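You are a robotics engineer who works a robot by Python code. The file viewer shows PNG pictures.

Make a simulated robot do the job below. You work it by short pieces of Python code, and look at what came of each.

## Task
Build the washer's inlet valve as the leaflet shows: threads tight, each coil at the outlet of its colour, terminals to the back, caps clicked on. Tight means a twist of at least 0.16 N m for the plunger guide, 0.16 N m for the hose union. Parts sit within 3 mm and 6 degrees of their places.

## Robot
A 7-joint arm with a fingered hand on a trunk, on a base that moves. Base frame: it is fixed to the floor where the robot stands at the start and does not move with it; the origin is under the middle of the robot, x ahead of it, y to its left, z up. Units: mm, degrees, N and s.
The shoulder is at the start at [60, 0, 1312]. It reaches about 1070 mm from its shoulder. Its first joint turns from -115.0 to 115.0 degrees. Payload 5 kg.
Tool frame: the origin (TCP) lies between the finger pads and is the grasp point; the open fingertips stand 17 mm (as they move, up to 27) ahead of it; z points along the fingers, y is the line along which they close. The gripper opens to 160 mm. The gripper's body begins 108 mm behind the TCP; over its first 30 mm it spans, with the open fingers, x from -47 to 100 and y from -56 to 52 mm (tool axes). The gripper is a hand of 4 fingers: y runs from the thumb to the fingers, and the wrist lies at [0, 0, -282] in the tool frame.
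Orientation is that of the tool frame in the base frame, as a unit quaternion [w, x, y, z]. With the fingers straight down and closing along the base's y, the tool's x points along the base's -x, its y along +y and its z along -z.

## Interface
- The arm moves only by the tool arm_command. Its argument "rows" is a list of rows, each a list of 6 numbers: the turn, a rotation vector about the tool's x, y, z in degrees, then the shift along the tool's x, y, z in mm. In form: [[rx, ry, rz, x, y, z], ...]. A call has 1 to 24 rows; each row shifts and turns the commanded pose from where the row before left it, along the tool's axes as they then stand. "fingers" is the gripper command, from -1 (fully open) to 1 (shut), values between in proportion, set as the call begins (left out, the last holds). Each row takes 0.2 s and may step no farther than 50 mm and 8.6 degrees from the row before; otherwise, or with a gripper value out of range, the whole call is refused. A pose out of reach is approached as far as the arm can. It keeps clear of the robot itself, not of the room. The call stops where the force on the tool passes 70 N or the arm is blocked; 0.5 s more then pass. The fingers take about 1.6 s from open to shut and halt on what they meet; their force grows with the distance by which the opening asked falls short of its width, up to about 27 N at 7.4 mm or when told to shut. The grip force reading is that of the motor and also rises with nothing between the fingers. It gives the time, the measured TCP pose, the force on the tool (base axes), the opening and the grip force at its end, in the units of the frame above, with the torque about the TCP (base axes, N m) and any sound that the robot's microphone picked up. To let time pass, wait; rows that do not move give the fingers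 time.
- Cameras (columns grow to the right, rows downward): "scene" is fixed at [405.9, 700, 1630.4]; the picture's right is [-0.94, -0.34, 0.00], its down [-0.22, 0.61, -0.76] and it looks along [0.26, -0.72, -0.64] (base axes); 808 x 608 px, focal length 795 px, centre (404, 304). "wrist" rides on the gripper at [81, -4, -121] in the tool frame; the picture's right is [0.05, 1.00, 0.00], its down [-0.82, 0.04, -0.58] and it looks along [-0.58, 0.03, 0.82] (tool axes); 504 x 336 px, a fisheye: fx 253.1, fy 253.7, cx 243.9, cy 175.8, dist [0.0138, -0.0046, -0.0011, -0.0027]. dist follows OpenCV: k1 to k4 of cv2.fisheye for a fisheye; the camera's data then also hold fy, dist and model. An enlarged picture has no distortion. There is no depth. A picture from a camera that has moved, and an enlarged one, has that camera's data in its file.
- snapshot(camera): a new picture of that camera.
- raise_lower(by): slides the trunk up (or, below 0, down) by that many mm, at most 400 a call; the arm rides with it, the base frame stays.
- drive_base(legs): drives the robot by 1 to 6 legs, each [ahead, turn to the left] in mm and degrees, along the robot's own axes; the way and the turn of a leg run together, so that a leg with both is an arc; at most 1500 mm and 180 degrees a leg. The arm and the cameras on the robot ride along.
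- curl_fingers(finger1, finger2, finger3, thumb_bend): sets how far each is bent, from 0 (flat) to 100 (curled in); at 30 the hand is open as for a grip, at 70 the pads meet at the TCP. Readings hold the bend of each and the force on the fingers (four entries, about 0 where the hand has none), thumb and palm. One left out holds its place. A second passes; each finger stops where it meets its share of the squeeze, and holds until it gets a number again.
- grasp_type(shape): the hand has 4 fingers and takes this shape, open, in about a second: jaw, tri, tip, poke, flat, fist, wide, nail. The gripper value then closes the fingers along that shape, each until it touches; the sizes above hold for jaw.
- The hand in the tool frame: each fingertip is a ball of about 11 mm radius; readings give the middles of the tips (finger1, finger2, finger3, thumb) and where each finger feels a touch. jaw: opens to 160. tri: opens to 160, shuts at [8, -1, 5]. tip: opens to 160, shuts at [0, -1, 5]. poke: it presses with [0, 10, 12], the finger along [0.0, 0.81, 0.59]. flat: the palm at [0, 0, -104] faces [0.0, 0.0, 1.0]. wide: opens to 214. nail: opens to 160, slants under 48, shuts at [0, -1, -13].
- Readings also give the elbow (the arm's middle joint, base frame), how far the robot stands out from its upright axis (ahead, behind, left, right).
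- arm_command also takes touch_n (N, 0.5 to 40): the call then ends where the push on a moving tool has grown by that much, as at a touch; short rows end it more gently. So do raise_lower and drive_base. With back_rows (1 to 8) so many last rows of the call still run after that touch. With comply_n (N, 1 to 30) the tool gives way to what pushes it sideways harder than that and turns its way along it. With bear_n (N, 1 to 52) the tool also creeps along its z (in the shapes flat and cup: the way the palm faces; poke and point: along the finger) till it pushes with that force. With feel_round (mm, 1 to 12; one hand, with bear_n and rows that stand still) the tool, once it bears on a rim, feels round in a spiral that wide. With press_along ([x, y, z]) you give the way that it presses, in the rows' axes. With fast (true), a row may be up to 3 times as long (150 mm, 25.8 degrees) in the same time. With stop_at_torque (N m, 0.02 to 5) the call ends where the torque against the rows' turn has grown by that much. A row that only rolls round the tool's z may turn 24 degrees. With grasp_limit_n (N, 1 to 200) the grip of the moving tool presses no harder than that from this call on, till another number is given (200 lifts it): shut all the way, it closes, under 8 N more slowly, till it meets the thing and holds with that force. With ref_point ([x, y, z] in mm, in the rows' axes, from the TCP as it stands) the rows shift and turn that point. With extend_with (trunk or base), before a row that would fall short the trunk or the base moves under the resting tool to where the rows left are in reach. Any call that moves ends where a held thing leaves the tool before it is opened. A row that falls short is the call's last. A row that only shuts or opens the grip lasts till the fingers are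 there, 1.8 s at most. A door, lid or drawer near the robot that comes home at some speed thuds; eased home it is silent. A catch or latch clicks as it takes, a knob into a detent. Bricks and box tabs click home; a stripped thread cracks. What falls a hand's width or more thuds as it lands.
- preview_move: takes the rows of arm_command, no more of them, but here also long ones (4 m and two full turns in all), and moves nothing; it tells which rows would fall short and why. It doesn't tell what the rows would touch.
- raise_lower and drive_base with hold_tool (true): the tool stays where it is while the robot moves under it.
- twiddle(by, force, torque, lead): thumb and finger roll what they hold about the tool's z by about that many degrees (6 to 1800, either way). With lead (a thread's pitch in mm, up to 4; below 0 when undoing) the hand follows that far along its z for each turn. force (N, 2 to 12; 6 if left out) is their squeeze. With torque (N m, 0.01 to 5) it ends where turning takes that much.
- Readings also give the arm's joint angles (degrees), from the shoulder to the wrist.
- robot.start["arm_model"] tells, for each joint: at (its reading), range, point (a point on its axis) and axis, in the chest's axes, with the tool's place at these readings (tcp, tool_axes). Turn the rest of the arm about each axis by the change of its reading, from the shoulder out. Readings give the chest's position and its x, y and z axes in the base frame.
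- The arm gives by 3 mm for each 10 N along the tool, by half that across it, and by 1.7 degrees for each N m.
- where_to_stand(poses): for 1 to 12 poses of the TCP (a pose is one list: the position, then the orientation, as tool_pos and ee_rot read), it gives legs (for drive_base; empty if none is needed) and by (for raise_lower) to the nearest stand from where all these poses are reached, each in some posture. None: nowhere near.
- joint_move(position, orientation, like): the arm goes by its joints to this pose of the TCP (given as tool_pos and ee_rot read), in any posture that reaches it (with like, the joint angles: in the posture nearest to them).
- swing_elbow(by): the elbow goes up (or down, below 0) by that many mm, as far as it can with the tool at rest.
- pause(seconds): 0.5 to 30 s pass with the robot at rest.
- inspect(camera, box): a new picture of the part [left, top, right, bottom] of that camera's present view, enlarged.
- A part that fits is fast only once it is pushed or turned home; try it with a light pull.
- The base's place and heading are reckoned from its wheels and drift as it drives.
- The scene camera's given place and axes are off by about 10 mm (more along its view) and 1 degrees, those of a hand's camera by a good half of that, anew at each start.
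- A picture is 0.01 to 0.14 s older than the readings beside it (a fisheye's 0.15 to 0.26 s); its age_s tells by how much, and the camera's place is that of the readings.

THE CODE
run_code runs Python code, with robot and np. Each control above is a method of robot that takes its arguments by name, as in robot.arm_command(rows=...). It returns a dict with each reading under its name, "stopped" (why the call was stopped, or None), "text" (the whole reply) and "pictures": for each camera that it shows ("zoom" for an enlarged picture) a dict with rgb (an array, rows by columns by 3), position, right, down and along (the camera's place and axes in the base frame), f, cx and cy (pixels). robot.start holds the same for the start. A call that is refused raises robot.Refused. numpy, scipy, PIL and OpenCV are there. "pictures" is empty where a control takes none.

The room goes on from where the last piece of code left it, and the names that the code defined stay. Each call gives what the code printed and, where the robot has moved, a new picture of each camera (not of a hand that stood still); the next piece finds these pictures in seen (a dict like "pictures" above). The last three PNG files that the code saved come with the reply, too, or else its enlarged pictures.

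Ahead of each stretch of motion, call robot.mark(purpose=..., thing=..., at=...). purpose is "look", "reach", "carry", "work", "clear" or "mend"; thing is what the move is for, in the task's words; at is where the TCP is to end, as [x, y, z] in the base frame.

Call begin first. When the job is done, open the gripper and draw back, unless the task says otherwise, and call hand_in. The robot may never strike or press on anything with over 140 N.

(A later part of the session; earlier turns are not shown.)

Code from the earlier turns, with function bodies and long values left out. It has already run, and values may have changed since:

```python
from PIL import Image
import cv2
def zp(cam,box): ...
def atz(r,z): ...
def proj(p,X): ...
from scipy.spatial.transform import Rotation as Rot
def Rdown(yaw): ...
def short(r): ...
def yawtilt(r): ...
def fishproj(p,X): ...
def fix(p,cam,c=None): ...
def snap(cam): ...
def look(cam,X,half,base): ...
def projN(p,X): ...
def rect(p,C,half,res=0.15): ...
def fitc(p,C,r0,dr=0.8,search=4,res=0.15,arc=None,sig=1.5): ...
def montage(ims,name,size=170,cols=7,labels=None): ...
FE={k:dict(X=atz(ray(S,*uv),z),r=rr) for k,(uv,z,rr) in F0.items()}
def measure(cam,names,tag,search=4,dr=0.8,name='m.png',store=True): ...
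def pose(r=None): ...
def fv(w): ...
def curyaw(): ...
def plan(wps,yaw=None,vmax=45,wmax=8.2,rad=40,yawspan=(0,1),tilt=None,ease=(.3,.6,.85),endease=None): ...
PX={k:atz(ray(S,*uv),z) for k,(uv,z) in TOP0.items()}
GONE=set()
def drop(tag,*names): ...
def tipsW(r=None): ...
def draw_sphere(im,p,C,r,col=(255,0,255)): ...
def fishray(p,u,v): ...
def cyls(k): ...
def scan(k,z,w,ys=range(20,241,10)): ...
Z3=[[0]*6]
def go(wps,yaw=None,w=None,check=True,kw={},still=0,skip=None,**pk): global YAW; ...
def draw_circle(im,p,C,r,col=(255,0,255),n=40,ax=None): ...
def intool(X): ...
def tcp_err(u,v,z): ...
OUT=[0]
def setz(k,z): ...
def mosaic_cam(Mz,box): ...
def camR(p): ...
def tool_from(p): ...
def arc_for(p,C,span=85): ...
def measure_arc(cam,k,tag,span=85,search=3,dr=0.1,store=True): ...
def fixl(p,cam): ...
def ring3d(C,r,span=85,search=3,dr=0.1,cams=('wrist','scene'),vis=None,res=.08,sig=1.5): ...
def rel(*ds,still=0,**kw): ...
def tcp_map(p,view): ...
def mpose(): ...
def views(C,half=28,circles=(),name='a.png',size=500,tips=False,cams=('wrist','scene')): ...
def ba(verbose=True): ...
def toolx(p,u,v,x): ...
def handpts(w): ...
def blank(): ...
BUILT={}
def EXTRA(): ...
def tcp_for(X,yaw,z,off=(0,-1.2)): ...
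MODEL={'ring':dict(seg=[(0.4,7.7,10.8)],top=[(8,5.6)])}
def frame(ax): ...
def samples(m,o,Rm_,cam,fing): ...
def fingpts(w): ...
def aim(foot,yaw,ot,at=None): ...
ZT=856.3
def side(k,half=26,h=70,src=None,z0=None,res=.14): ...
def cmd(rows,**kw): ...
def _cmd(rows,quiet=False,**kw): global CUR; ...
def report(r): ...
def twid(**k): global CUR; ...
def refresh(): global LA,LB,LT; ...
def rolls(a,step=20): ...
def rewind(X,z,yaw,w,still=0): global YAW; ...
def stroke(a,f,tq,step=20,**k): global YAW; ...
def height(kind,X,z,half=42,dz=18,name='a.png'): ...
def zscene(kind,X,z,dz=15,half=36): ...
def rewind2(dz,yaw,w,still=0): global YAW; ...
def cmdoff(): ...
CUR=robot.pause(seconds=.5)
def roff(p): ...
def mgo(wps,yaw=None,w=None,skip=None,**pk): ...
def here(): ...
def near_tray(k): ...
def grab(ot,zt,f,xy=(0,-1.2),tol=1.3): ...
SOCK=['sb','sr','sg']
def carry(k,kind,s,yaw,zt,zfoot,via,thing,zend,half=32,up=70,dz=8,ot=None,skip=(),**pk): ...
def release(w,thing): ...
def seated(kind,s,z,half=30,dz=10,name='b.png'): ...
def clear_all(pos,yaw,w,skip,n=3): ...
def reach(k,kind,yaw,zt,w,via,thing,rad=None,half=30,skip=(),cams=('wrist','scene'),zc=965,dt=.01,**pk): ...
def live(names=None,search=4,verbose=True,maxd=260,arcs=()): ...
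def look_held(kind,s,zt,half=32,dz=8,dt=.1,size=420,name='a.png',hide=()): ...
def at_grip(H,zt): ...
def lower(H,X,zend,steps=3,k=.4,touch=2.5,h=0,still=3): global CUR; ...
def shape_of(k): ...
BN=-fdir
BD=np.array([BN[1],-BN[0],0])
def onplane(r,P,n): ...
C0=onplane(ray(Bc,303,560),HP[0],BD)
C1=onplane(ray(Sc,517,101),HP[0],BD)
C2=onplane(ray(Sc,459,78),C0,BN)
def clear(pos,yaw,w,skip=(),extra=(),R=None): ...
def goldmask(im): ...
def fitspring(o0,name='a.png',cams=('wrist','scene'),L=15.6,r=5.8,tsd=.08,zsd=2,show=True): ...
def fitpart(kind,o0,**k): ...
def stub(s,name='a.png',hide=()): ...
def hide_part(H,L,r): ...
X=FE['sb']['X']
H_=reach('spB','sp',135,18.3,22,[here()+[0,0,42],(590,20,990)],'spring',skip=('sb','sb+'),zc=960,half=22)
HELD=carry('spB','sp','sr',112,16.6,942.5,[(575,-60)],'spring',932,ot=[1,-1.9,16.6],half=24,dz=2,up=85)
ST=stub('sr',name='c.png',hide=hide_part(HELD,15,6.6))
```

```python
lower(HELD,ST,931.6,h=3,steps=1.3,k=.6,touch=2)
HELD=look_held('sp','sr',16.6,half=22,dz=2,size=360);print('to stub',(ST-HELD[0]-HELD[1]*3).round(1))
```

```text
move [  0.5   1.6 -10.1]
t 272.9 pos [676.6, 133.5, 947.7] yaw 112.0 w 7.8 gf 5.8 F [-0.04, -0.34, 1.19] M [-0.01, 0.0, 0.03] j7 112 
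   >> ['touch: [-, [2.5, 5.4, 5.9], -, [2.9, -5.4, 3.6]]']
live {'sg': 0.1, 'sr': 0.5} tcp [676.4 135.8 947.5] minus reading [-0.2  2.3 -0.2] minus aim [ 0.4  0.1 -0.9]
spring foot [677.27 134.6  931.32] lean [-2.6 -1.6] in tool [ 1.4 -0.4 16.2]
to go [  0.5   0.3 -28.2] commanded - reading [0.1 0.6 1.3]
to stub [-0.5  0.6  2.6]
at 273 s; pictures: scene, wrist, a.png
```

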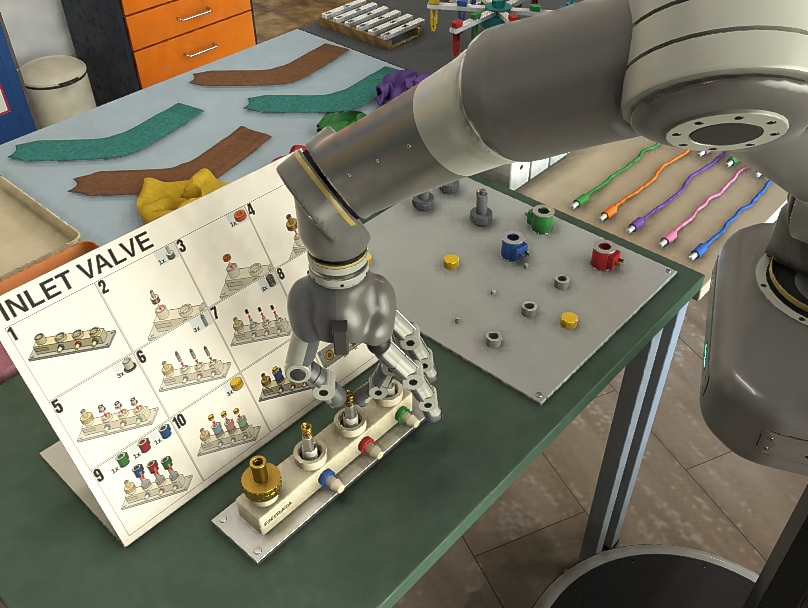

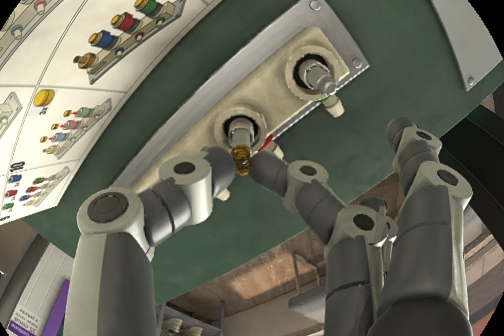

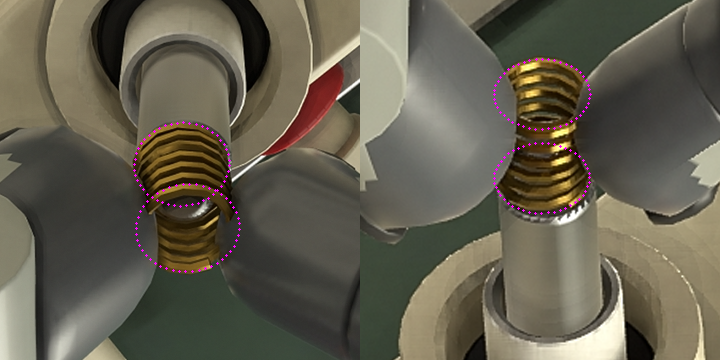

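```python
release(21,'spring');BUILT['sr']=[(8.4,8.5),(6,44)]
T=tcp_for(PX['spC'],121,ZT+18.6);robot.mark(purpose='reach',thing='spring',at=T.round(1).tolist());OUT[0]=0
mgo([here()+[0,0,42],(605,-40,990),np.r_[T[:2]+[6,25],985],np.r_[T[:2]+[1,3],950]],yaw=121,w=21,rad=[35,110,25],still=3,skip=('spC','sr','sr+'),yawspan=(.1,.7),endease=(.15,.3,.5,.75))
live(['blue','green','capA']);views(np.r_[PX['spC'][:2],ZT+8],half=18,size=300,cams=('wrist',),name='b.png')
H_=fitpart('sp',np.r_[PX['spC'][:2],ZT],dt=.01,zsd=.2,cams=('wrist',),name='b.png')
p=zp('scene',[390,40,590,240]);pc=fix(p,'scene');im=p['rgb'].copy();Pm,Rm=mpose()
for h in handpts(21)[-12:-9]: draw_sphere(im,pc,Pm+Rm@h[:3],h[3])
for a,b in((C0,C1),(C1,C2)): cv2.line(im,tuple(int(t) for t in proj(pc,a)),tuple(int(t) for t in proj(pc,b)),(0,255,255),1)
Image.fromarray(im).save('a.png')
```

```text
t 274.6 pos [676.7, 133.5, 947.4] yaw 112.0 w 20.8 gf 0.0 F [0.14, 0.02, 0.36] M [0.04, 0.01, 0.04] j7 112 
clearance (12, 'box', 17) of 18
t 279.0 pos [677.0, -448.8, 948.2] yaw 120.9 w 21.0 gf 0.0 F [0.44, -0.09, -0.31] M [-0.01, -0.01, 0.04] j7 56 
live {'blue': 0.2, 'green': 0.2} tcp [ 678.5 -446.8  946.7] minus reading [ 1.5  2.  -1.5] minus aim [ 0.8 -1.4 -3.3]
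spring foot [ 675.72 -446.61  856.29] lean [ 0.  -0.1] in tool [-1.   2.5 90.4]
at 279 s; pictures: scene, wrist, b.png, a.png
```

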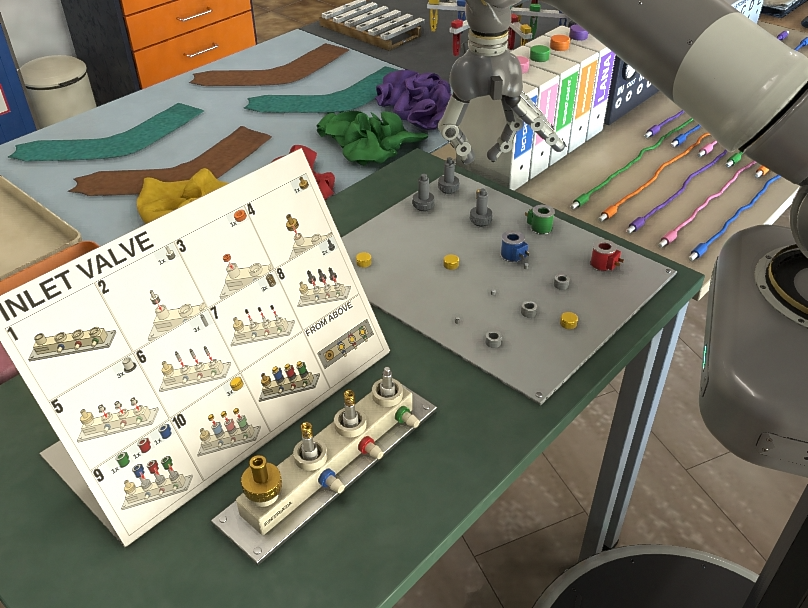

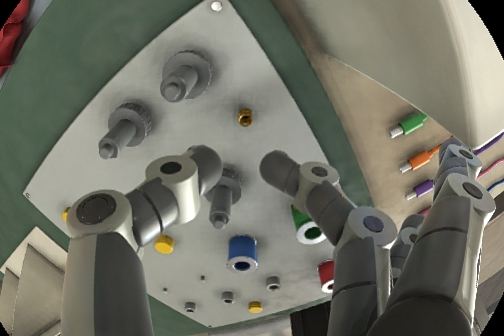

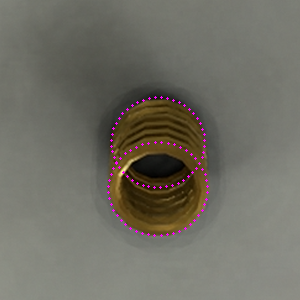

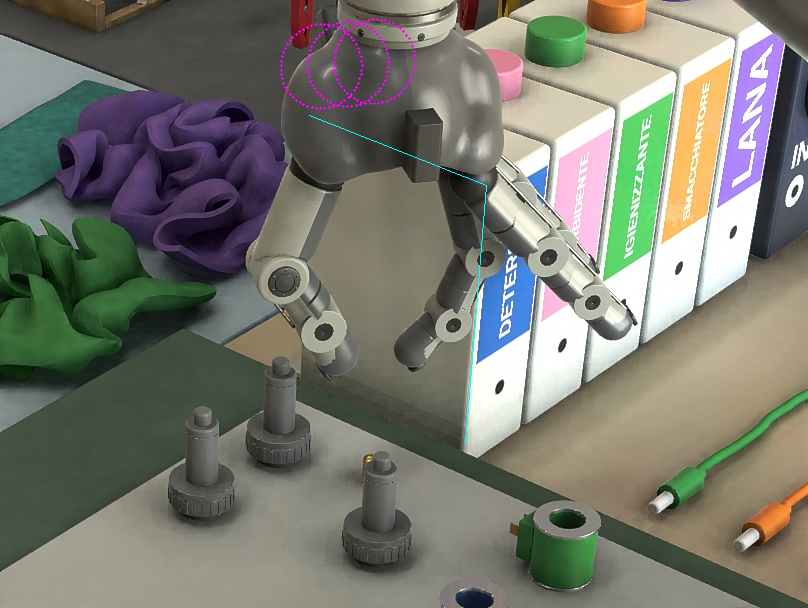

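```python
PX['spC']=np.r_[H_[0][:2],871]
Wc=fixl(snap('wrist'),'wrist')
for uv in((331,54),(390,90),(448,138)): print([round(float((atz(fishray(Wc,*uv),z)-C0)@BN),1) for z in(825,835)],round(float((atz(fishray(Wc,*uv),830)-C0)@BD)))
print('camera to box side',(Wc['position']-C0)@BN)
T=tcp_for(PX['spC'],121,ZT+18.8,(-.5,-1.2))
mgo([np.r_[T[:2],935],T],yaw=121,vmax=14,still=3,skip=('spC',),rad=10,kw=dict(touch_n=5),endease=(.15,.3,.5,.75))
live(['blue','green','capA']);views(np.r_[PX['spC'][:2],ZT+8],half=22,size=360)
H_=fitpart('sp',np.r_[PX['spC'][:2],ZT],dt=.01,zsd=.2,cams=('wrist',))
```

```text
[-3.6, -1.4] 0
[-47.4, -43.4] -63
[-113.2, -106.4] -165
camera to box side 48.4584545265876
clearance (7, 'box', 3) of 9
t 282.9 pos [673.6, -448.8, 876.1] yaw 120.9 w 21.0 gf 0.1 F [-0.15, -0.01, 0.11] M [-0.02, 0.0, -0.01] j7 56 
live {'green': 0.4} tcp [ 674.8 -447.1  875. ] minus reading [ 1.2  1.7 -1.1] minus aim [-0.1  0.5 -0.1]
spring foot [ 675.24 -446.63  856.29] lean [-0.  -0.1] in tool [-0.1 -0.6 18.7]
at 283 s; pictures: scene, wrist, a.png
```

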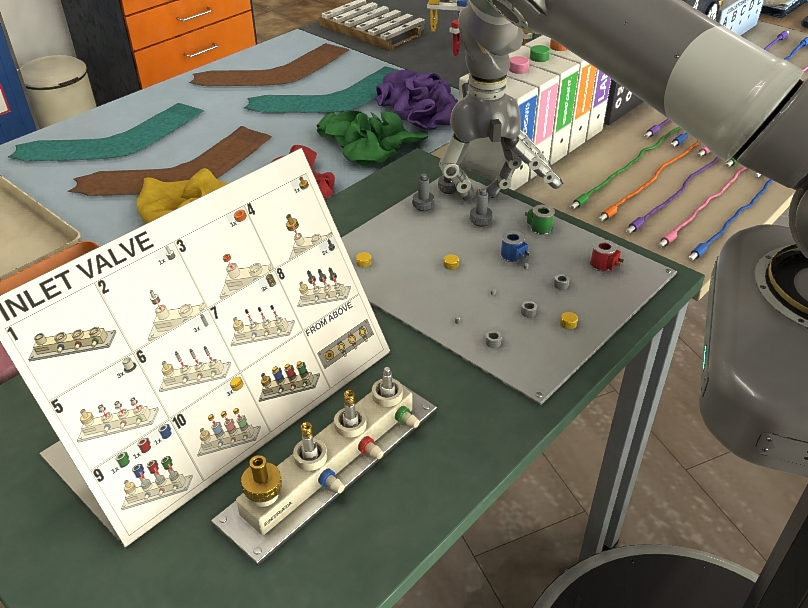

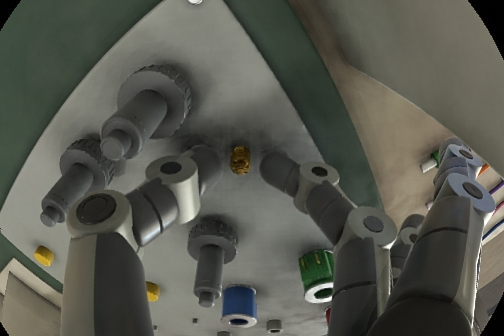

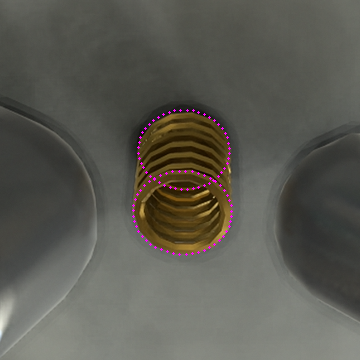

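```python
grab(H_[2],18.4,6,xy=(-.3,-1.0),tol=1.2)
HELD=carry('spC','sp','sg',112,17,942.5,[(600,-70)],'spring',932,ot=[1.4,-1,17],half=24,dz=2,up=105,yawspan=(.35,.85))
ST=stub('sg',name='c.png',hide=hide_part(HELD,15,6.6));print('to stub',(ST-HELD[0]-HELD[1]*3).round(1))
```

```text
t 284.1 pos [673.6, -448.7, 876.1] yaw 120.9 w 7.1 gf 5.6 F [0.17, 0.17, 0.36] M [-0.01, 0.0, 0.0] j7 56 
   >> ['touch: [-, [-0.5, 4.7, 6.0], -, [0.3, -6.7, 4.3]]']
[0.1, 5.9, 0.1, 0.1, 5.8, 0.1]
clearance (7, 'box', 0) of 20
t 288.9 pos [651.0, 73.4, 958.0] yaw 112.2 w 7.0 gf 6.3 F [0.28, -0.12, 0.18] M [0.0, 0.03, 0.01] j7 105 
   >> ['touch: [-, [0.1, 5.3, 5.7], -, [-0.4, -6.7, 3.9]]']
live {'sg': 0.2} tcp [649.9  76.7 957. ] minus reading [-1.1  3.3 -1. ] minus aim [-1.4  0.8 -2.5]
spring foot [650.73  77.17 939.29] lean [-1.7 -1.3] in tool [-0.2 -0.9 17.7]
to go [  2.1  -2.2 -36.2] commanded - reading [-0.8  0.7 -0.7]
plt foot [652.37  75.08 895.05] lean deg [ 0.3 -0.6] | in tool [ 2.1 -1.7 62. ] axis [ 0.017 -0.    -1.   ] score 2.92 [92, 68]
stub [652.6   74.62 937.04] [-0.2 -0.4 33.9]
to stub [ 2.  -2.5 -5.2]
at 289 s; pictures: scene, wrist, a.png, c.png
```

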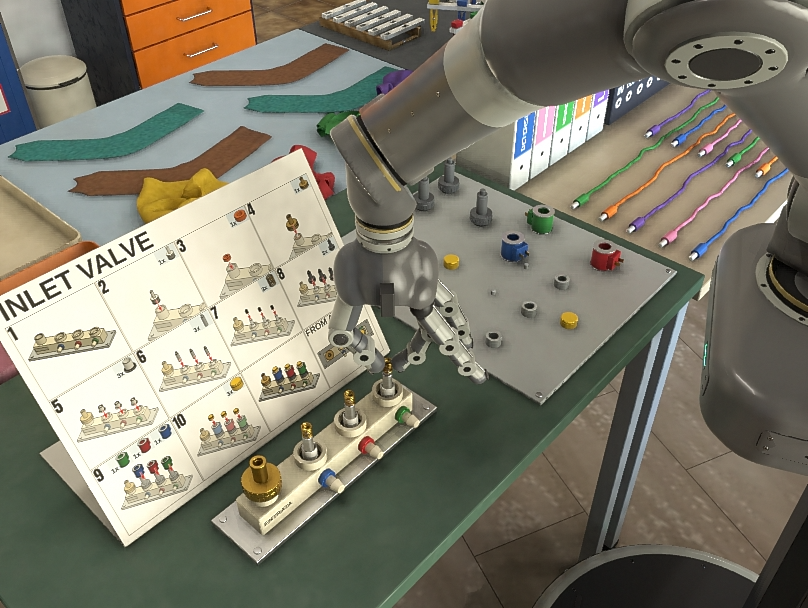

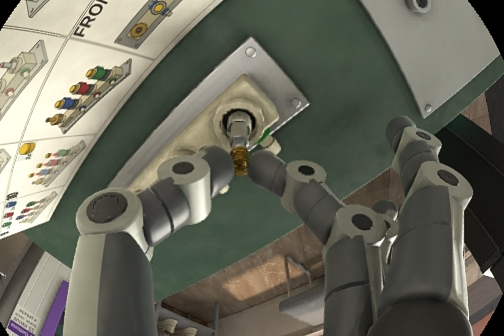

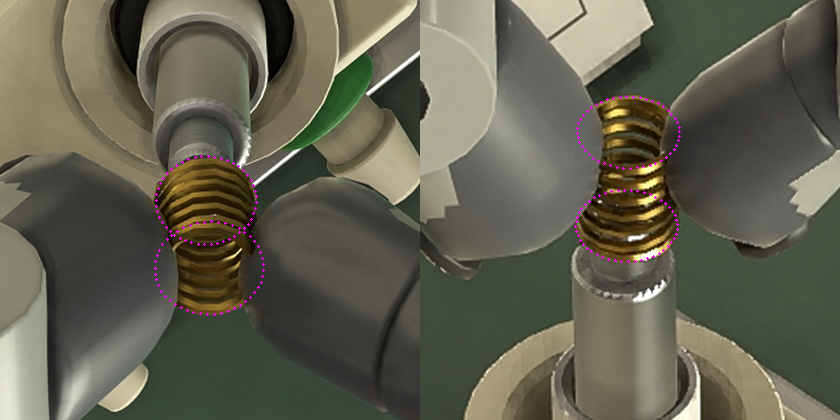

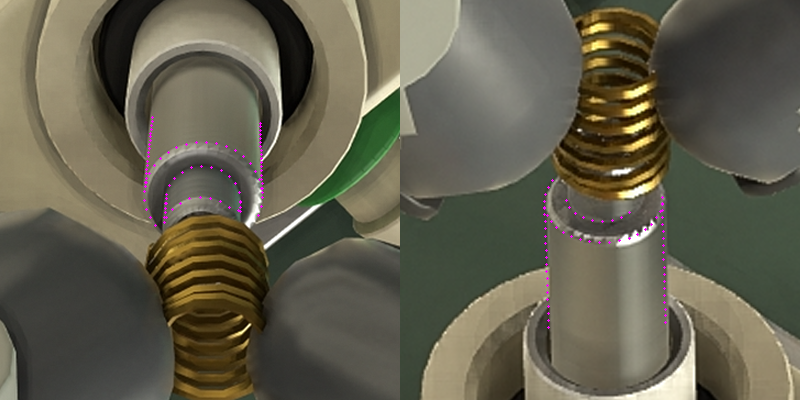

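```python
rel((1.0,-1.3,1.6),(1.2,-1.4,.3),still=3)
HELD=look_held('sp','sg',17.6,half=22,dz=2,size=360);e=(ST-HELD[0]-HELD[1]*3);print('to stub',e.round(1))
if np.hypot(*e[:2])<1.6:
    lower(HELD,ST,931.8,h=3,steps=1.3,k=.6,touch=2)
    HELD=look_held('sp','sg',17.4,half=22,dz=2,size=360);print('to stub',(ST-HELD[0]-HELD[1]*3).round(1))
```

```text
t 290.0 pos [651.8, 72.6, 959.8] yaw 112.2 w 7.0 gf 6.7 F [-0.23, -0.21, -0.32] M [-0.03, -0.01, -0.01] j7 104 
   >> ['touch: [-, [-0.2, 4.7, 6.2], -, [-0.4, -6.6, 3.7]]']
live {'sg': 0.4} tcp [650.6  76.  959.9] minus reading [-1.2  3.4  0.1] minus aim [-1.6  2.   1.1]
spring foot [651.73  76.48 942.95] lean [-1.5 -2.8] in tool [-0.1 -1.3 17. ]
to go [  1.1  -1.5 -39.8] commanded - reading [ 0.9 -1.3 -0.5]
to stub [ 1.  -1.7 -8.9]
at 290 s; pictures: scene, wrist, a.png
```

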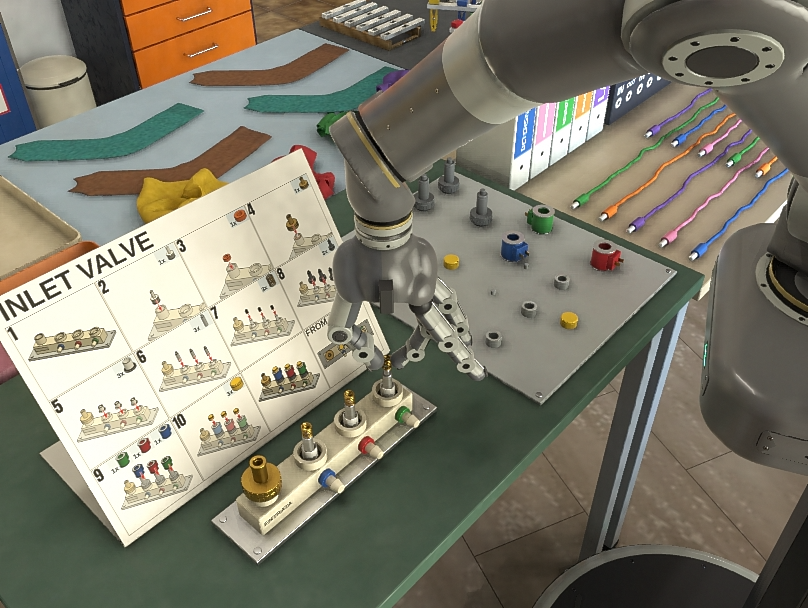

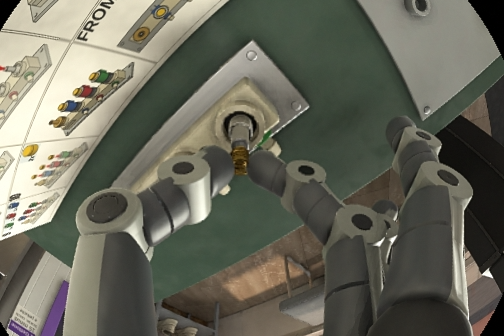

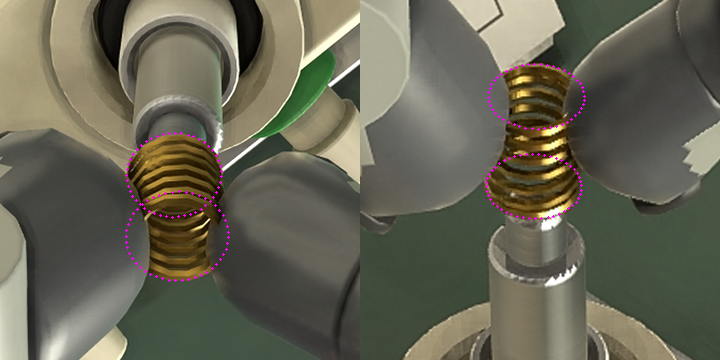

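```python
lower(HELD,ST,931.8,h=3,steps=1.3,k=.55,touch=2)
HELD=look_held('sp','sg',17.4,half=22,dz=2,size=360);print('to stub',(ST-HELD[0]-HELD[1]*3).round(1))
```

```text
move [  0.4  -1.  -10.9]
t 291.6 pos [652.8, 69.6, 957.1] yaw 112.2 w 5.2 gf 6.2 F [0.7, -0.4, 1.6] M [0.0, 0.0, 0.0] j7 104 STOP stopped in row 6: the force on the tool changed by as much as was asked; the commanded pose now lies on the row's line, as far along as the tool got
   >> ['touch: [-, [-0.1, 5.0, 6.9], -, [0.1, -6.9, 5.2]]']
   at rest F [-0.14, 0.08, 1.96] [652.7, 69.7, 957.2]
live {'sg': 0.3} tcp [652.2  72.6 956.3] minus reading [-0.5  2.9 -0.9] minus aim 
spring foot [652.93  73.87 938.93] lean [-2.5 -6.6] in tool [-1.  -1.1 17.4]
to go [ -0.1   1.1 -35.8] commanded - reading [0.2 0.6 0.1]
to stub [-0.2  1.1 -4.9]
at 292 s; pictures: scene, wrist, a.png
```

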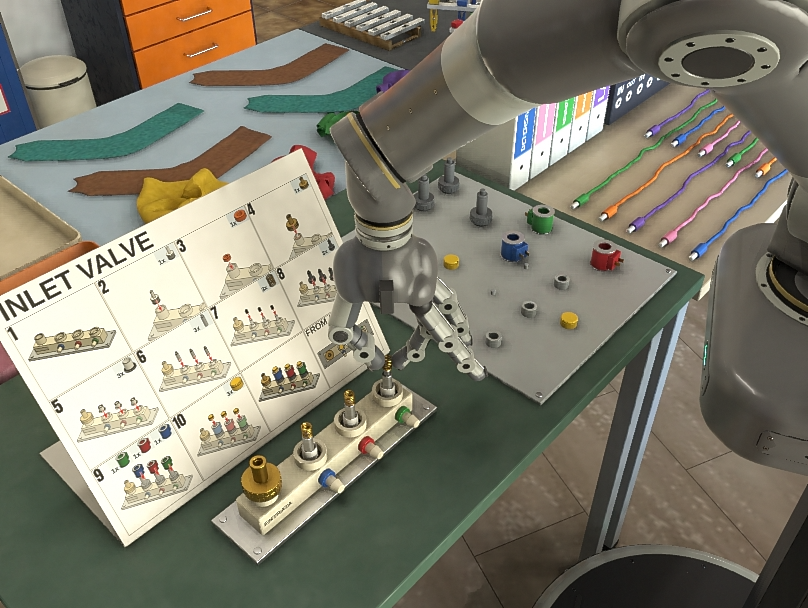

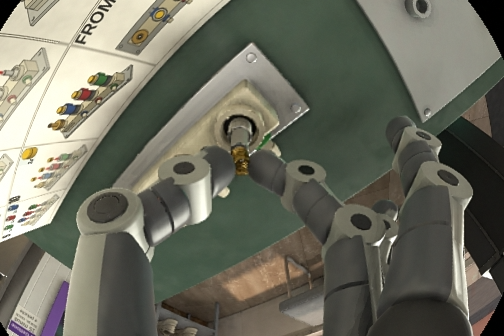

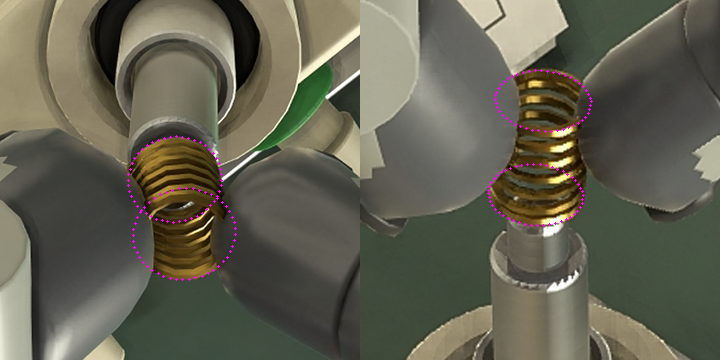

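```python
robot.mark(purpose='mend',thing='spring',at=[652,74.5,949])
rel((-.1,1.5,.8),still=3)
HELD=look_held('sp','sg',17.4,half=18,dz=0,size=420);ST=stub('sg',name='c.png',hide=hide_part(HELD,15,6.6));print('to stub',(ST-HELD[0]).round(1),(ST-HELD[0]-HELD[1]*3).round(1))
```

```text
t 293.0 pos [653.0, 71.0, 957.5] yaw 112.2 w 6.2 gf 6.1 F [0.0, -0.14, 0.01] M [0.01, -0.02, 0.02] j7 104 
   >> ['touch: [-, [-0.1, 4.7, 6.4], -, [0.2, -6.4, 5.1]]']
live {'sg': 0.3} tcp [652.6  74.3 957.1] minus reading [-0.4  3.3 -0.4] minus aim [ 0.5  0.2 -0. ]
spring foot [653.69  74.71 939.92] lean [-3.1 -3.8] in tool [-0.1 -1.1 17.2]
to go [ -0.9   0.3 -36.8] commanded - reading [-0.   0.5  0.6]
plt foot [652.8   74.53 895.07] lean deg [-0.6  0.7] | in tool [-0.5 -0.2 62. ] axis [-0.009  0.005 -1.   ] score 2.83 [65, 86]
stub [652.34  75.01 937.07] [-0.5 -0.  33.9]
to stub [-1.4  0.3 -2.9] [-1.2  0.5 -5.8]
at 293 s; pictures: scene, wrist, a.png, c.png
```

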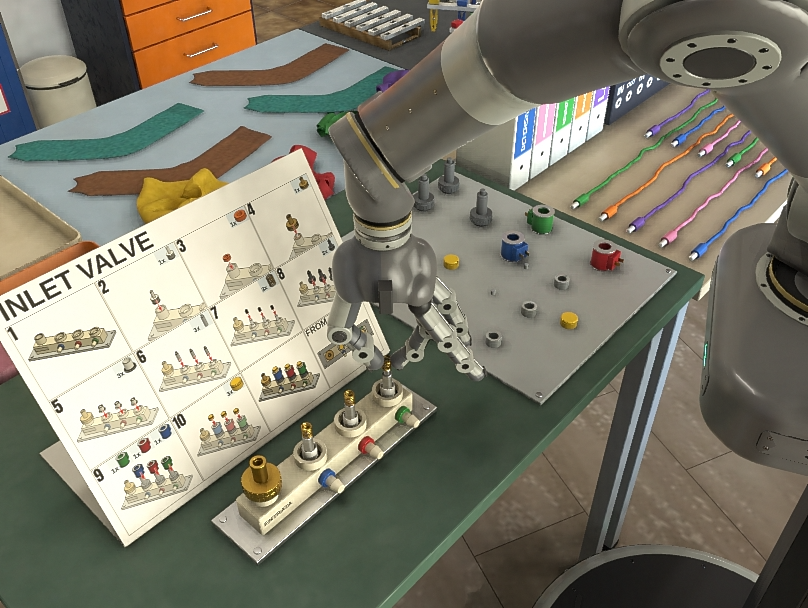

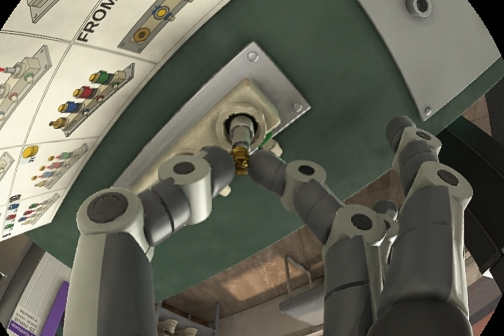

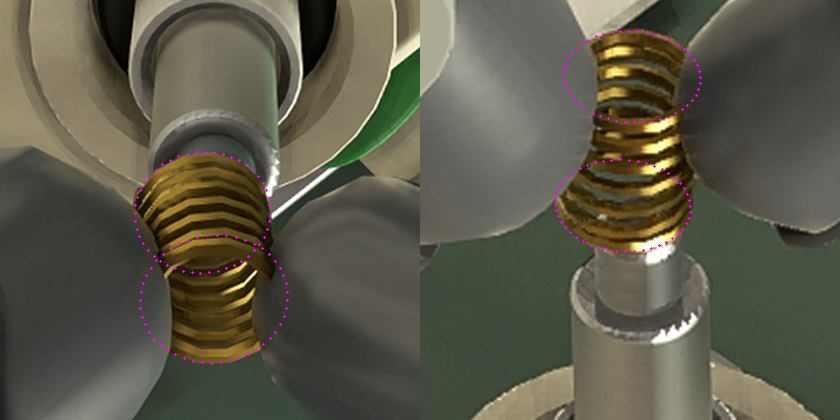

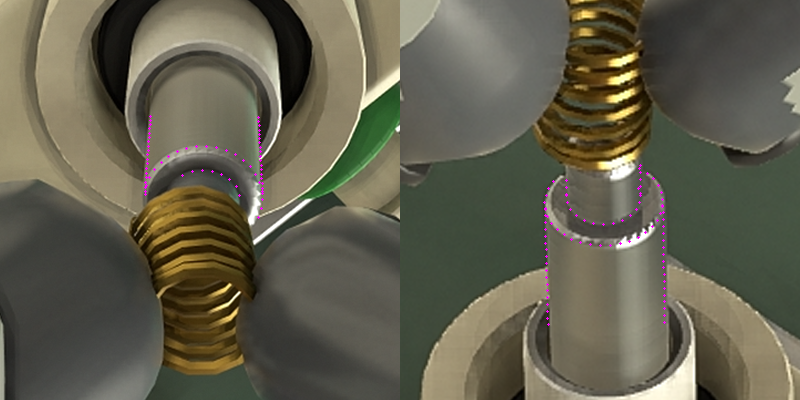

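```python
robot.mark(purpose='carry',thing='spring',at=[651.4,74.6,949])
rel((-1.1,0,0),(0,0,0),(0,0,-1),(0,0,-1),(0,0,-1.2),(0,0,-1.4),(0,0,-1.4),(0,0,-1.3),(0,0,-1.2),touch_n=2,still=3)
if CUR['stopped']: CUR=robot.pause(seconds=.5);report(CUR)
HELD=look_held('sp','sg',17.2,half=20,dz=0,size=360);print('to stub',(ST-HELD[0]).round(1))
```

```text
t 295.7 pos [651.1, 70.6, 949.0] yaw 112.2 w 6.5 gf 5.6 F [-0.14, -0.63, 1.39] M [-0.01, 0.01, 0.01] j7 104 STOP stopped in row 11: the force on the tool changed by as much as was asked; the commanded pose now lies on the row's line, as far along as the tool got
   >> ['touch: [-, [0.1, 5.1, 6.0], -, [-0.6, -6.7, 4.3]]']
t 296.2 pos [651.1, 70.6, 949.0] yaw 112.2 w 6.5 gf 6.4 F [0.41, 0.15, 1.21] M [-0.04, 0.0, -0.01] j7 104 
   >> ['touch: [-, [-0.8, 5.0, 5.9], -, [-0.4, -5.5, 3.9]]']
live {'sg': 0.2} tcp [650.5  73.7 948.5] minus reading [-0.6  3.1 -0.5] minus aim 
spring foot [651.35  74.4  931.08] lean [-2.6 -3.1] in tool [-0.4 -1.  17.4]
to go [  1.4   0.6 -28. ] commanded - reading [0.2 0.9 0.1]
to stub [1.  0.6 6. ]
at 296 s; pictures: scene, wrist, a.png
```

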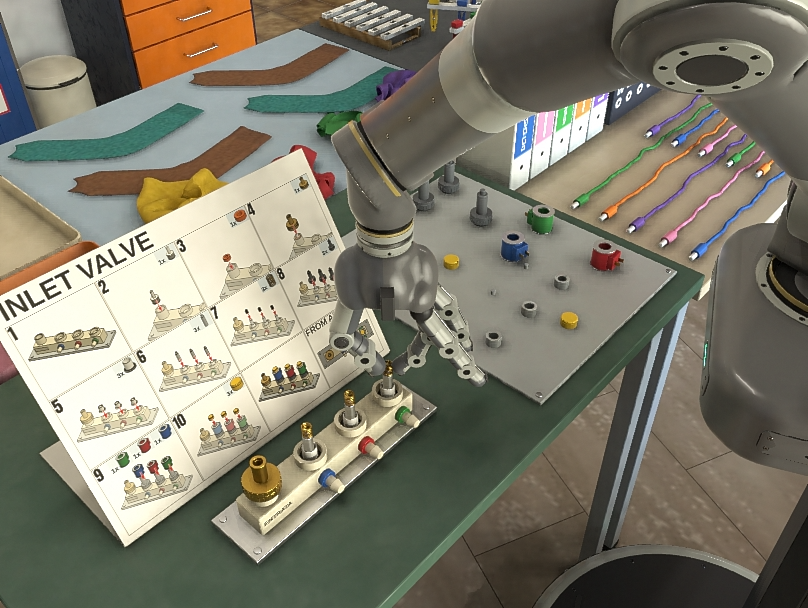

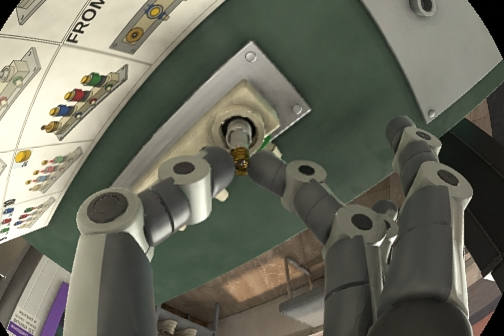

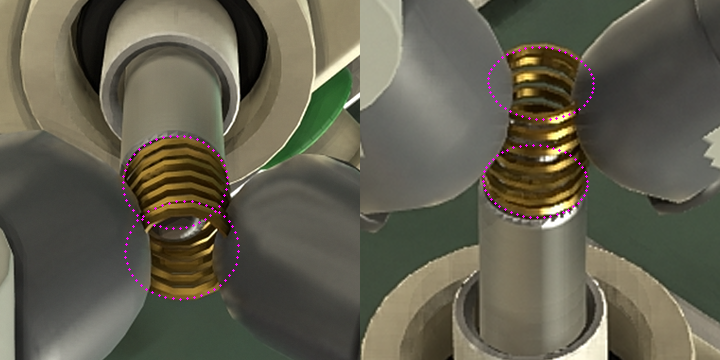

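```python
release(22,'spring');BUILT['sg']=[(8.4,8.5),(6,44)]
SP={};ims=[]
for s in SOCK:
    X=FE[s]['X'];views([X[0],X[1],938],half=20,size=240,name='b.png',cams=('scene',))
    SP[s]=fitspring(np.r_[X[:2],931.6],name='b.png',cams=('scene',),zsd=.1,tsd=.03);ims.append(np.array(Image.open('b.png')))
Image.fromarray(np.hstack(ims)).save('b.png')
OUT[0]=2;scan('g3',ZT+56,30,range(60,150,10));GONE.add('g3');scan('g2',ZT+56,30,range(60,150,10));GONE.add('g2');scan('g1',ZT+56,30,range(30,130,10));GONE-={'g2','g3'}
```

```text
t 297.9 pos [651.2, 70.5, 948.6] yaw 112.2 w 19.8 gf 0.0 F [-0.04, 0.13, 0.59] M [-0.02, -0.01, -0.02] j7 104 
spring foot [702.66 195.6  931.6 ] lean [-0.1  0.2] in tool [-93.3 -94.1  16.3]
spring foot [676.28 134.65 931.6 ] lean [0.5 0.1] in tool [-46.8 -46.7  16.4]
spring foot [651.69  75.02 931.6 ] lean [-0.2 -0.3] in tool [-0.8 -1.5 16.5]
g3 60:5blue 70:5blue 80:5green 90:5green 100:9green 110:5green 120:5green 130:6green 140:17green
g2 60:47g1 70:51g1 80:47g1 90:43g1 100:40g1 110:32g1 120:21g1 130:12g1 140:8g1
g1 30:12box 40:6box 50:3box 60:3box 70:3box 80:3box 90:5box 100:9box 110:0box 120:-12box
at 298 s; pictures: scene, wrist, b.png
```

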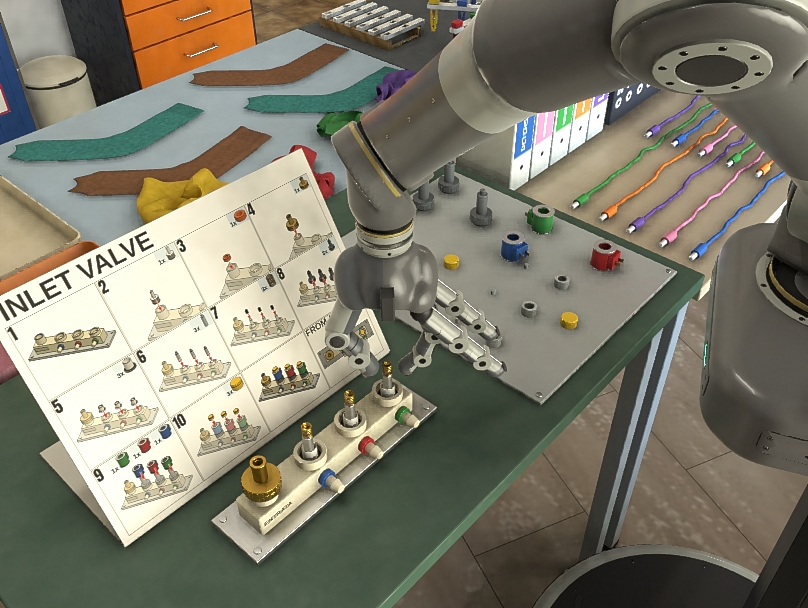

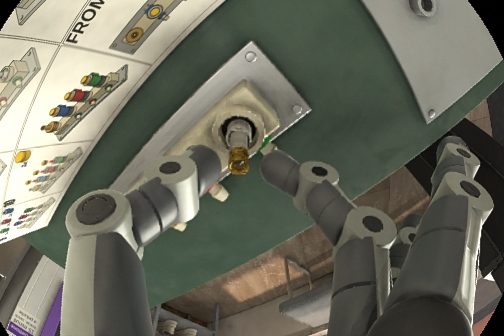

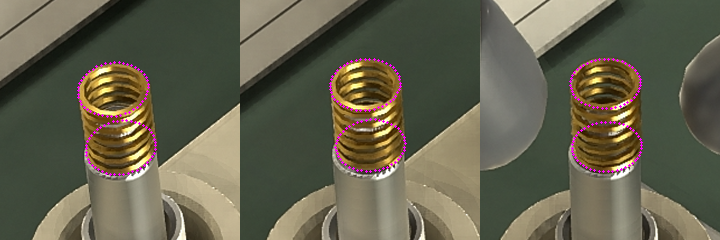

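```python
H_=reach('g3','guide',100,56,32,[here()+[0,0,42],(600,-60,992)],'plunger guide',skip=('sg','sg+'),zc=975,half=46)
```

```text
clearance (29, 'green', 15) of 16
t 301.8 pos [650.6, -377.3, 911.6] yaw 100.0 w 31.5 gf 0.0 F [-0.06, -0.04, -0.48] M [0.0, 0.0, -0.01] j7 73 
live {'blue': 0.1, 'green': 0.1, 'capA': 0.1} tcp [ 652.6 -375.6  911. ] minus reading [ 2.   1.7 -0.6] minus aim [-1.2  0.1 -1.3]
guide foot [ 655.   -376.53  856.31] lean deg [-0.4  0.7] | in tool [ 1.3 -1.8 54.7] axis [-0.014 -0.003 -1.   ] score 2.87 [387, 435]
at 302 s; pictures: scene, wrist, a.png
```

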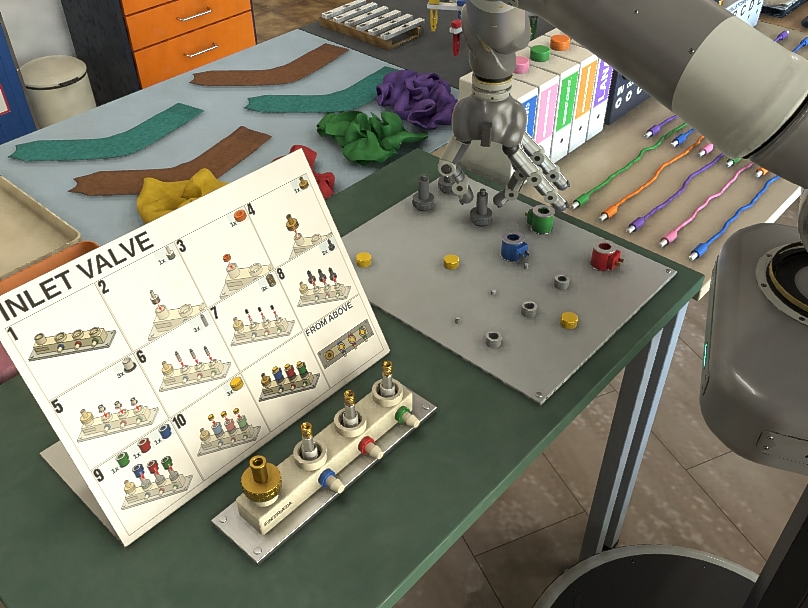

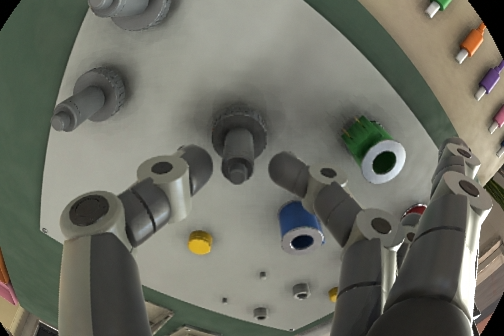

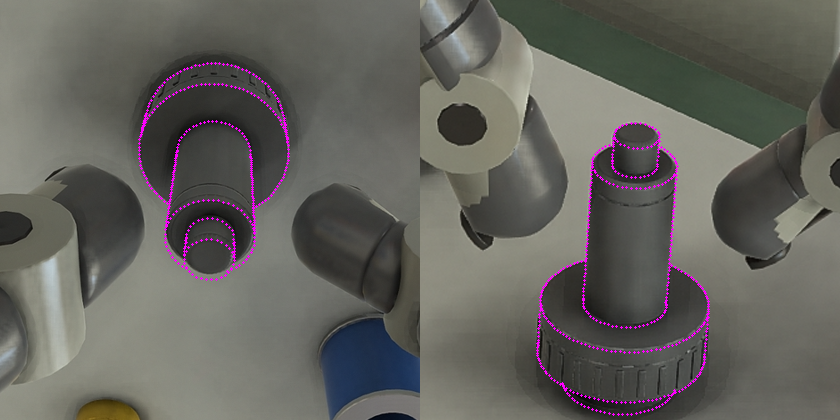

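```python
def carry(k,kind,s,yaw,zt,zfoot,via,thing,zend,half=32,up=70,dz=8,ot=None,at=None,skip=(),over=38,dt=.07,size=420,**pk):
    GONE.add(k);OUT[0]=2;X=FE[s]['X']
    T,tilt,_=aim([X[0],X[1],zfoot],yaw,[0,-1.2,zt] if ot is None else ot,at)
    robot.mark(purpose='carry',thing=thing,at=np.r_[T[:2],zend+zt].round(1).tolist());P_=here();zc=max(P_[2]+up,T[2]+over)
    mgo([np.r_[P_[:2],zc]]+[np.r_[v,zc+5] for v in via]+[np.r_[T[:2],zc],T],yaw=yaw,tilt=tilt,rad=[pk.pop('r0',30)]+[110]*len(via)+[20],still=3,skip=(s,s+'+')+tuple(skip),ease=(.2,.45,.75),endease=(.1,.2,.4,.7),yawspan=pk.pop('yawspan',(.15,.85)),**pk)
    return look_held(kind,s,zt,half,dz,dt=dt,size=size)
grab(at_grip(H_,55),55.3,14,tol=1.2)
HELD=carry('g3','guide','sb',112,55,954,[(600,-40)],'plunger guide',900,ot=[.8,-.5,55],half=50,dz=25,over=26,size=520,r0=45)
```

```text
t 303.1 pos [650.7, -377.3, 911.6] yaw 100.0 w 15.2 gf 13.9 F [0.13, -0.13, -0.08] M [-0.01, 0.02, 0.0] j7 73 
   >> ['touch: [-, [1.1, 9.9, 5.2], -, [1.2, -7.6, 4.5]]']
[0.0, 9.4, 0.0, 0.1, 9.9, 0.1]
clearance (15, 'green', 0) of 21
t 308.1 pos [703.8, 191.6, 1010.3] yaw 112.0 w 15.2 gf 6.1 F [0.09, 0.17, -0.28] M [-0.01, -0.02, 0.0] j7 119 
   >> ['touch: [-, [2.8, 8.9, 4.1], -, [2.0, -7.8, 3.0]]']
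live {'sr': 0.1, 'sg': 0.1, 'sb': 2.1} tcp [ 702.9  194.1 1010.1] minus reading [-0.9  2.5 -0.2] minus aim [ 1.  -1.1  1.1]
guide foot [706.14 192.87 958.17] lean deg [-2.7 -2.5] | in tool [ 2.4 -2.6 51.9] axis [ 0.022  0.061 -0.998] score 3.19 [351, 368]
to go [ -3.5   1.8 -55.1] commanded - reading [-0.5  0.9  0.3]
at 308 s; pictures: scene, wrist, a.png
```

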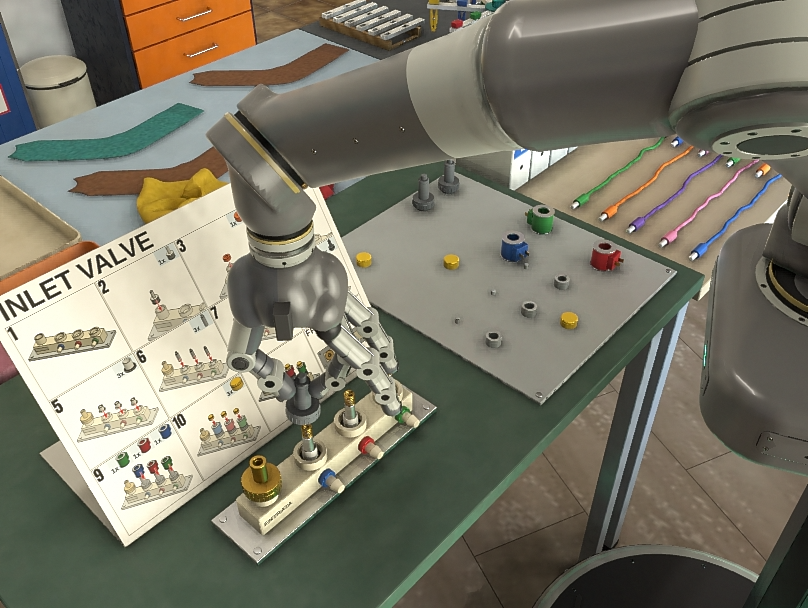

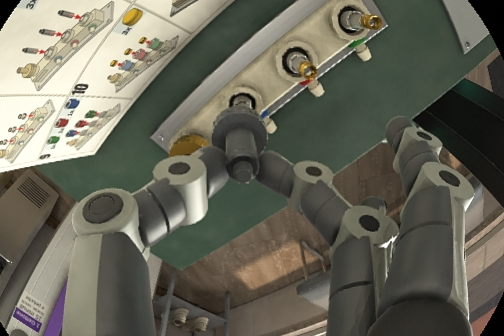

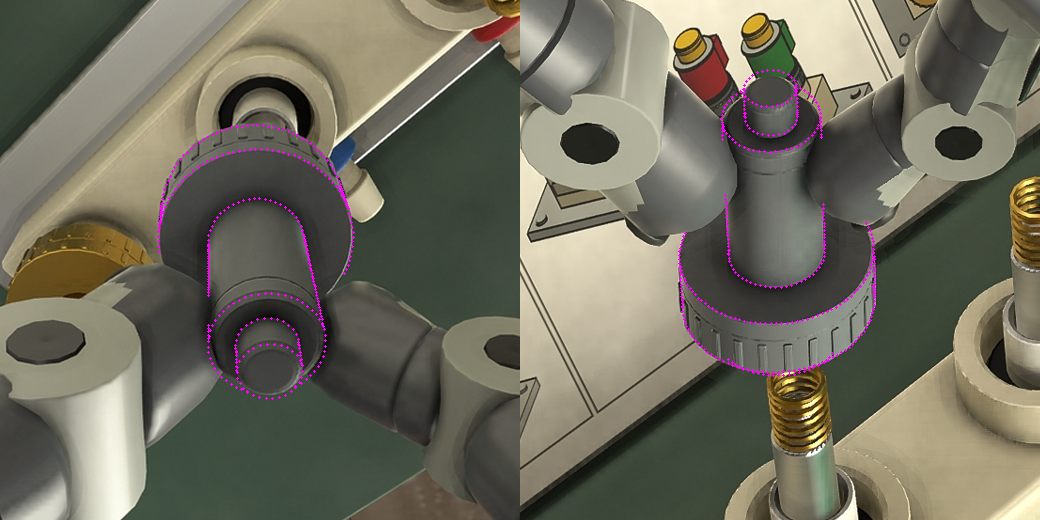

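```python
def align(H,X,zfoot,k=.6,n=4,still=3,frac=1.,**kw):
    """turn the held part upright about its foot and bring the foot over X"""
    Pm,Rm=mpose();o,a=H[0],H[1];v=np.cross(a,[0,0,1.]);rv=v/max(np.linalg.norm(v),1e-9)*np.arcsin(np.linalg.norm(v))*frac
    tgt=np.r_[X[:2],zfoot]-k*np.clip(cmdoff(),-2,2);rows=[];p,R=Pm,Rm
    for t in(1-np.cos(np.linspace(0,np.pi,n+1)[1:]))/2:
        Q=Rot.from_rotvec(rv*t).as_matrix();pn=o+(tgt-o)*t+Q@(Pm-o);Rn=Q@Rm
        rows.append([float(x) for x in np.r_[np.degrees(Rot.from_matrix(R.T@Rn).as_rotvec()),R.T@(pn-p)]]);p,R=pn,Rn
    return cmd(rows+Z3*still,**kw)
MODEL['guide']=dict(seg=[(0,7.5,12.7,'bs'),(7.5,21,18.6),(21,57,9.1),(57.5,64.3,4.85)])
AXS={s:(FE[s]['X']*.5+SP[s][0]*.5)[:2] for s in SOCK}
align(HELD,AXS['sb'],951.5)
def look_guide(s,zt,hide=()):
    free=[n for n in SOCK if n!=s and not any(b[0]>15 for b in BUILT.get(n,[]))]
    live(free);Pm,Rm=mpose();f=Pm+Rm@HELD[2]
    views(f+[0,0,25],half=50,size=520);H=fitpart('guide',f,ax0=Rm@HELD[3],dt=.03,dp=1.5,tries=1200)
    print('to go',(AXS[s]-H[0][:2]).round(1),'commanded - reading',cmdoff().round(1),CUR['finger forces']);return H
HELD=look_guide('sb',52)
```

```text
t 309.6 pos [703.1, 196.6, 1003.9] yaw 112.1 w 15.2 gf 6.2 F [-0.45, 0.05, 0.0] M [0.01, 0.03, 0.0] j7 121 
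   >> ['touch: [-, [2.9, 8.9, 4.2], -, [2.2, -8.0, 2.2]]']
live {'sr': 0.0, 'sg': 0.1} tcp [ 701.6  198.3 1003.1] minus reading [-1.5  1.7 -0.8] minus aim [-0.6  0.2 -0.1]
guide foot [702.14 195.11 950.64] lean deg [ 0.1 -0.6] | in tool [ 2.1 -2.4 52.5] axis [ 0.03   0.06  -0.998] score 3.24 [356, 371]
to go [0.5 0. ] commanded - reading [-0.4  0.  -0.3] [0.0, 4.9, 0.0, 0.0, 5.1, 0.0]
at 310 s; pictures: scene, wrist, a.png
```

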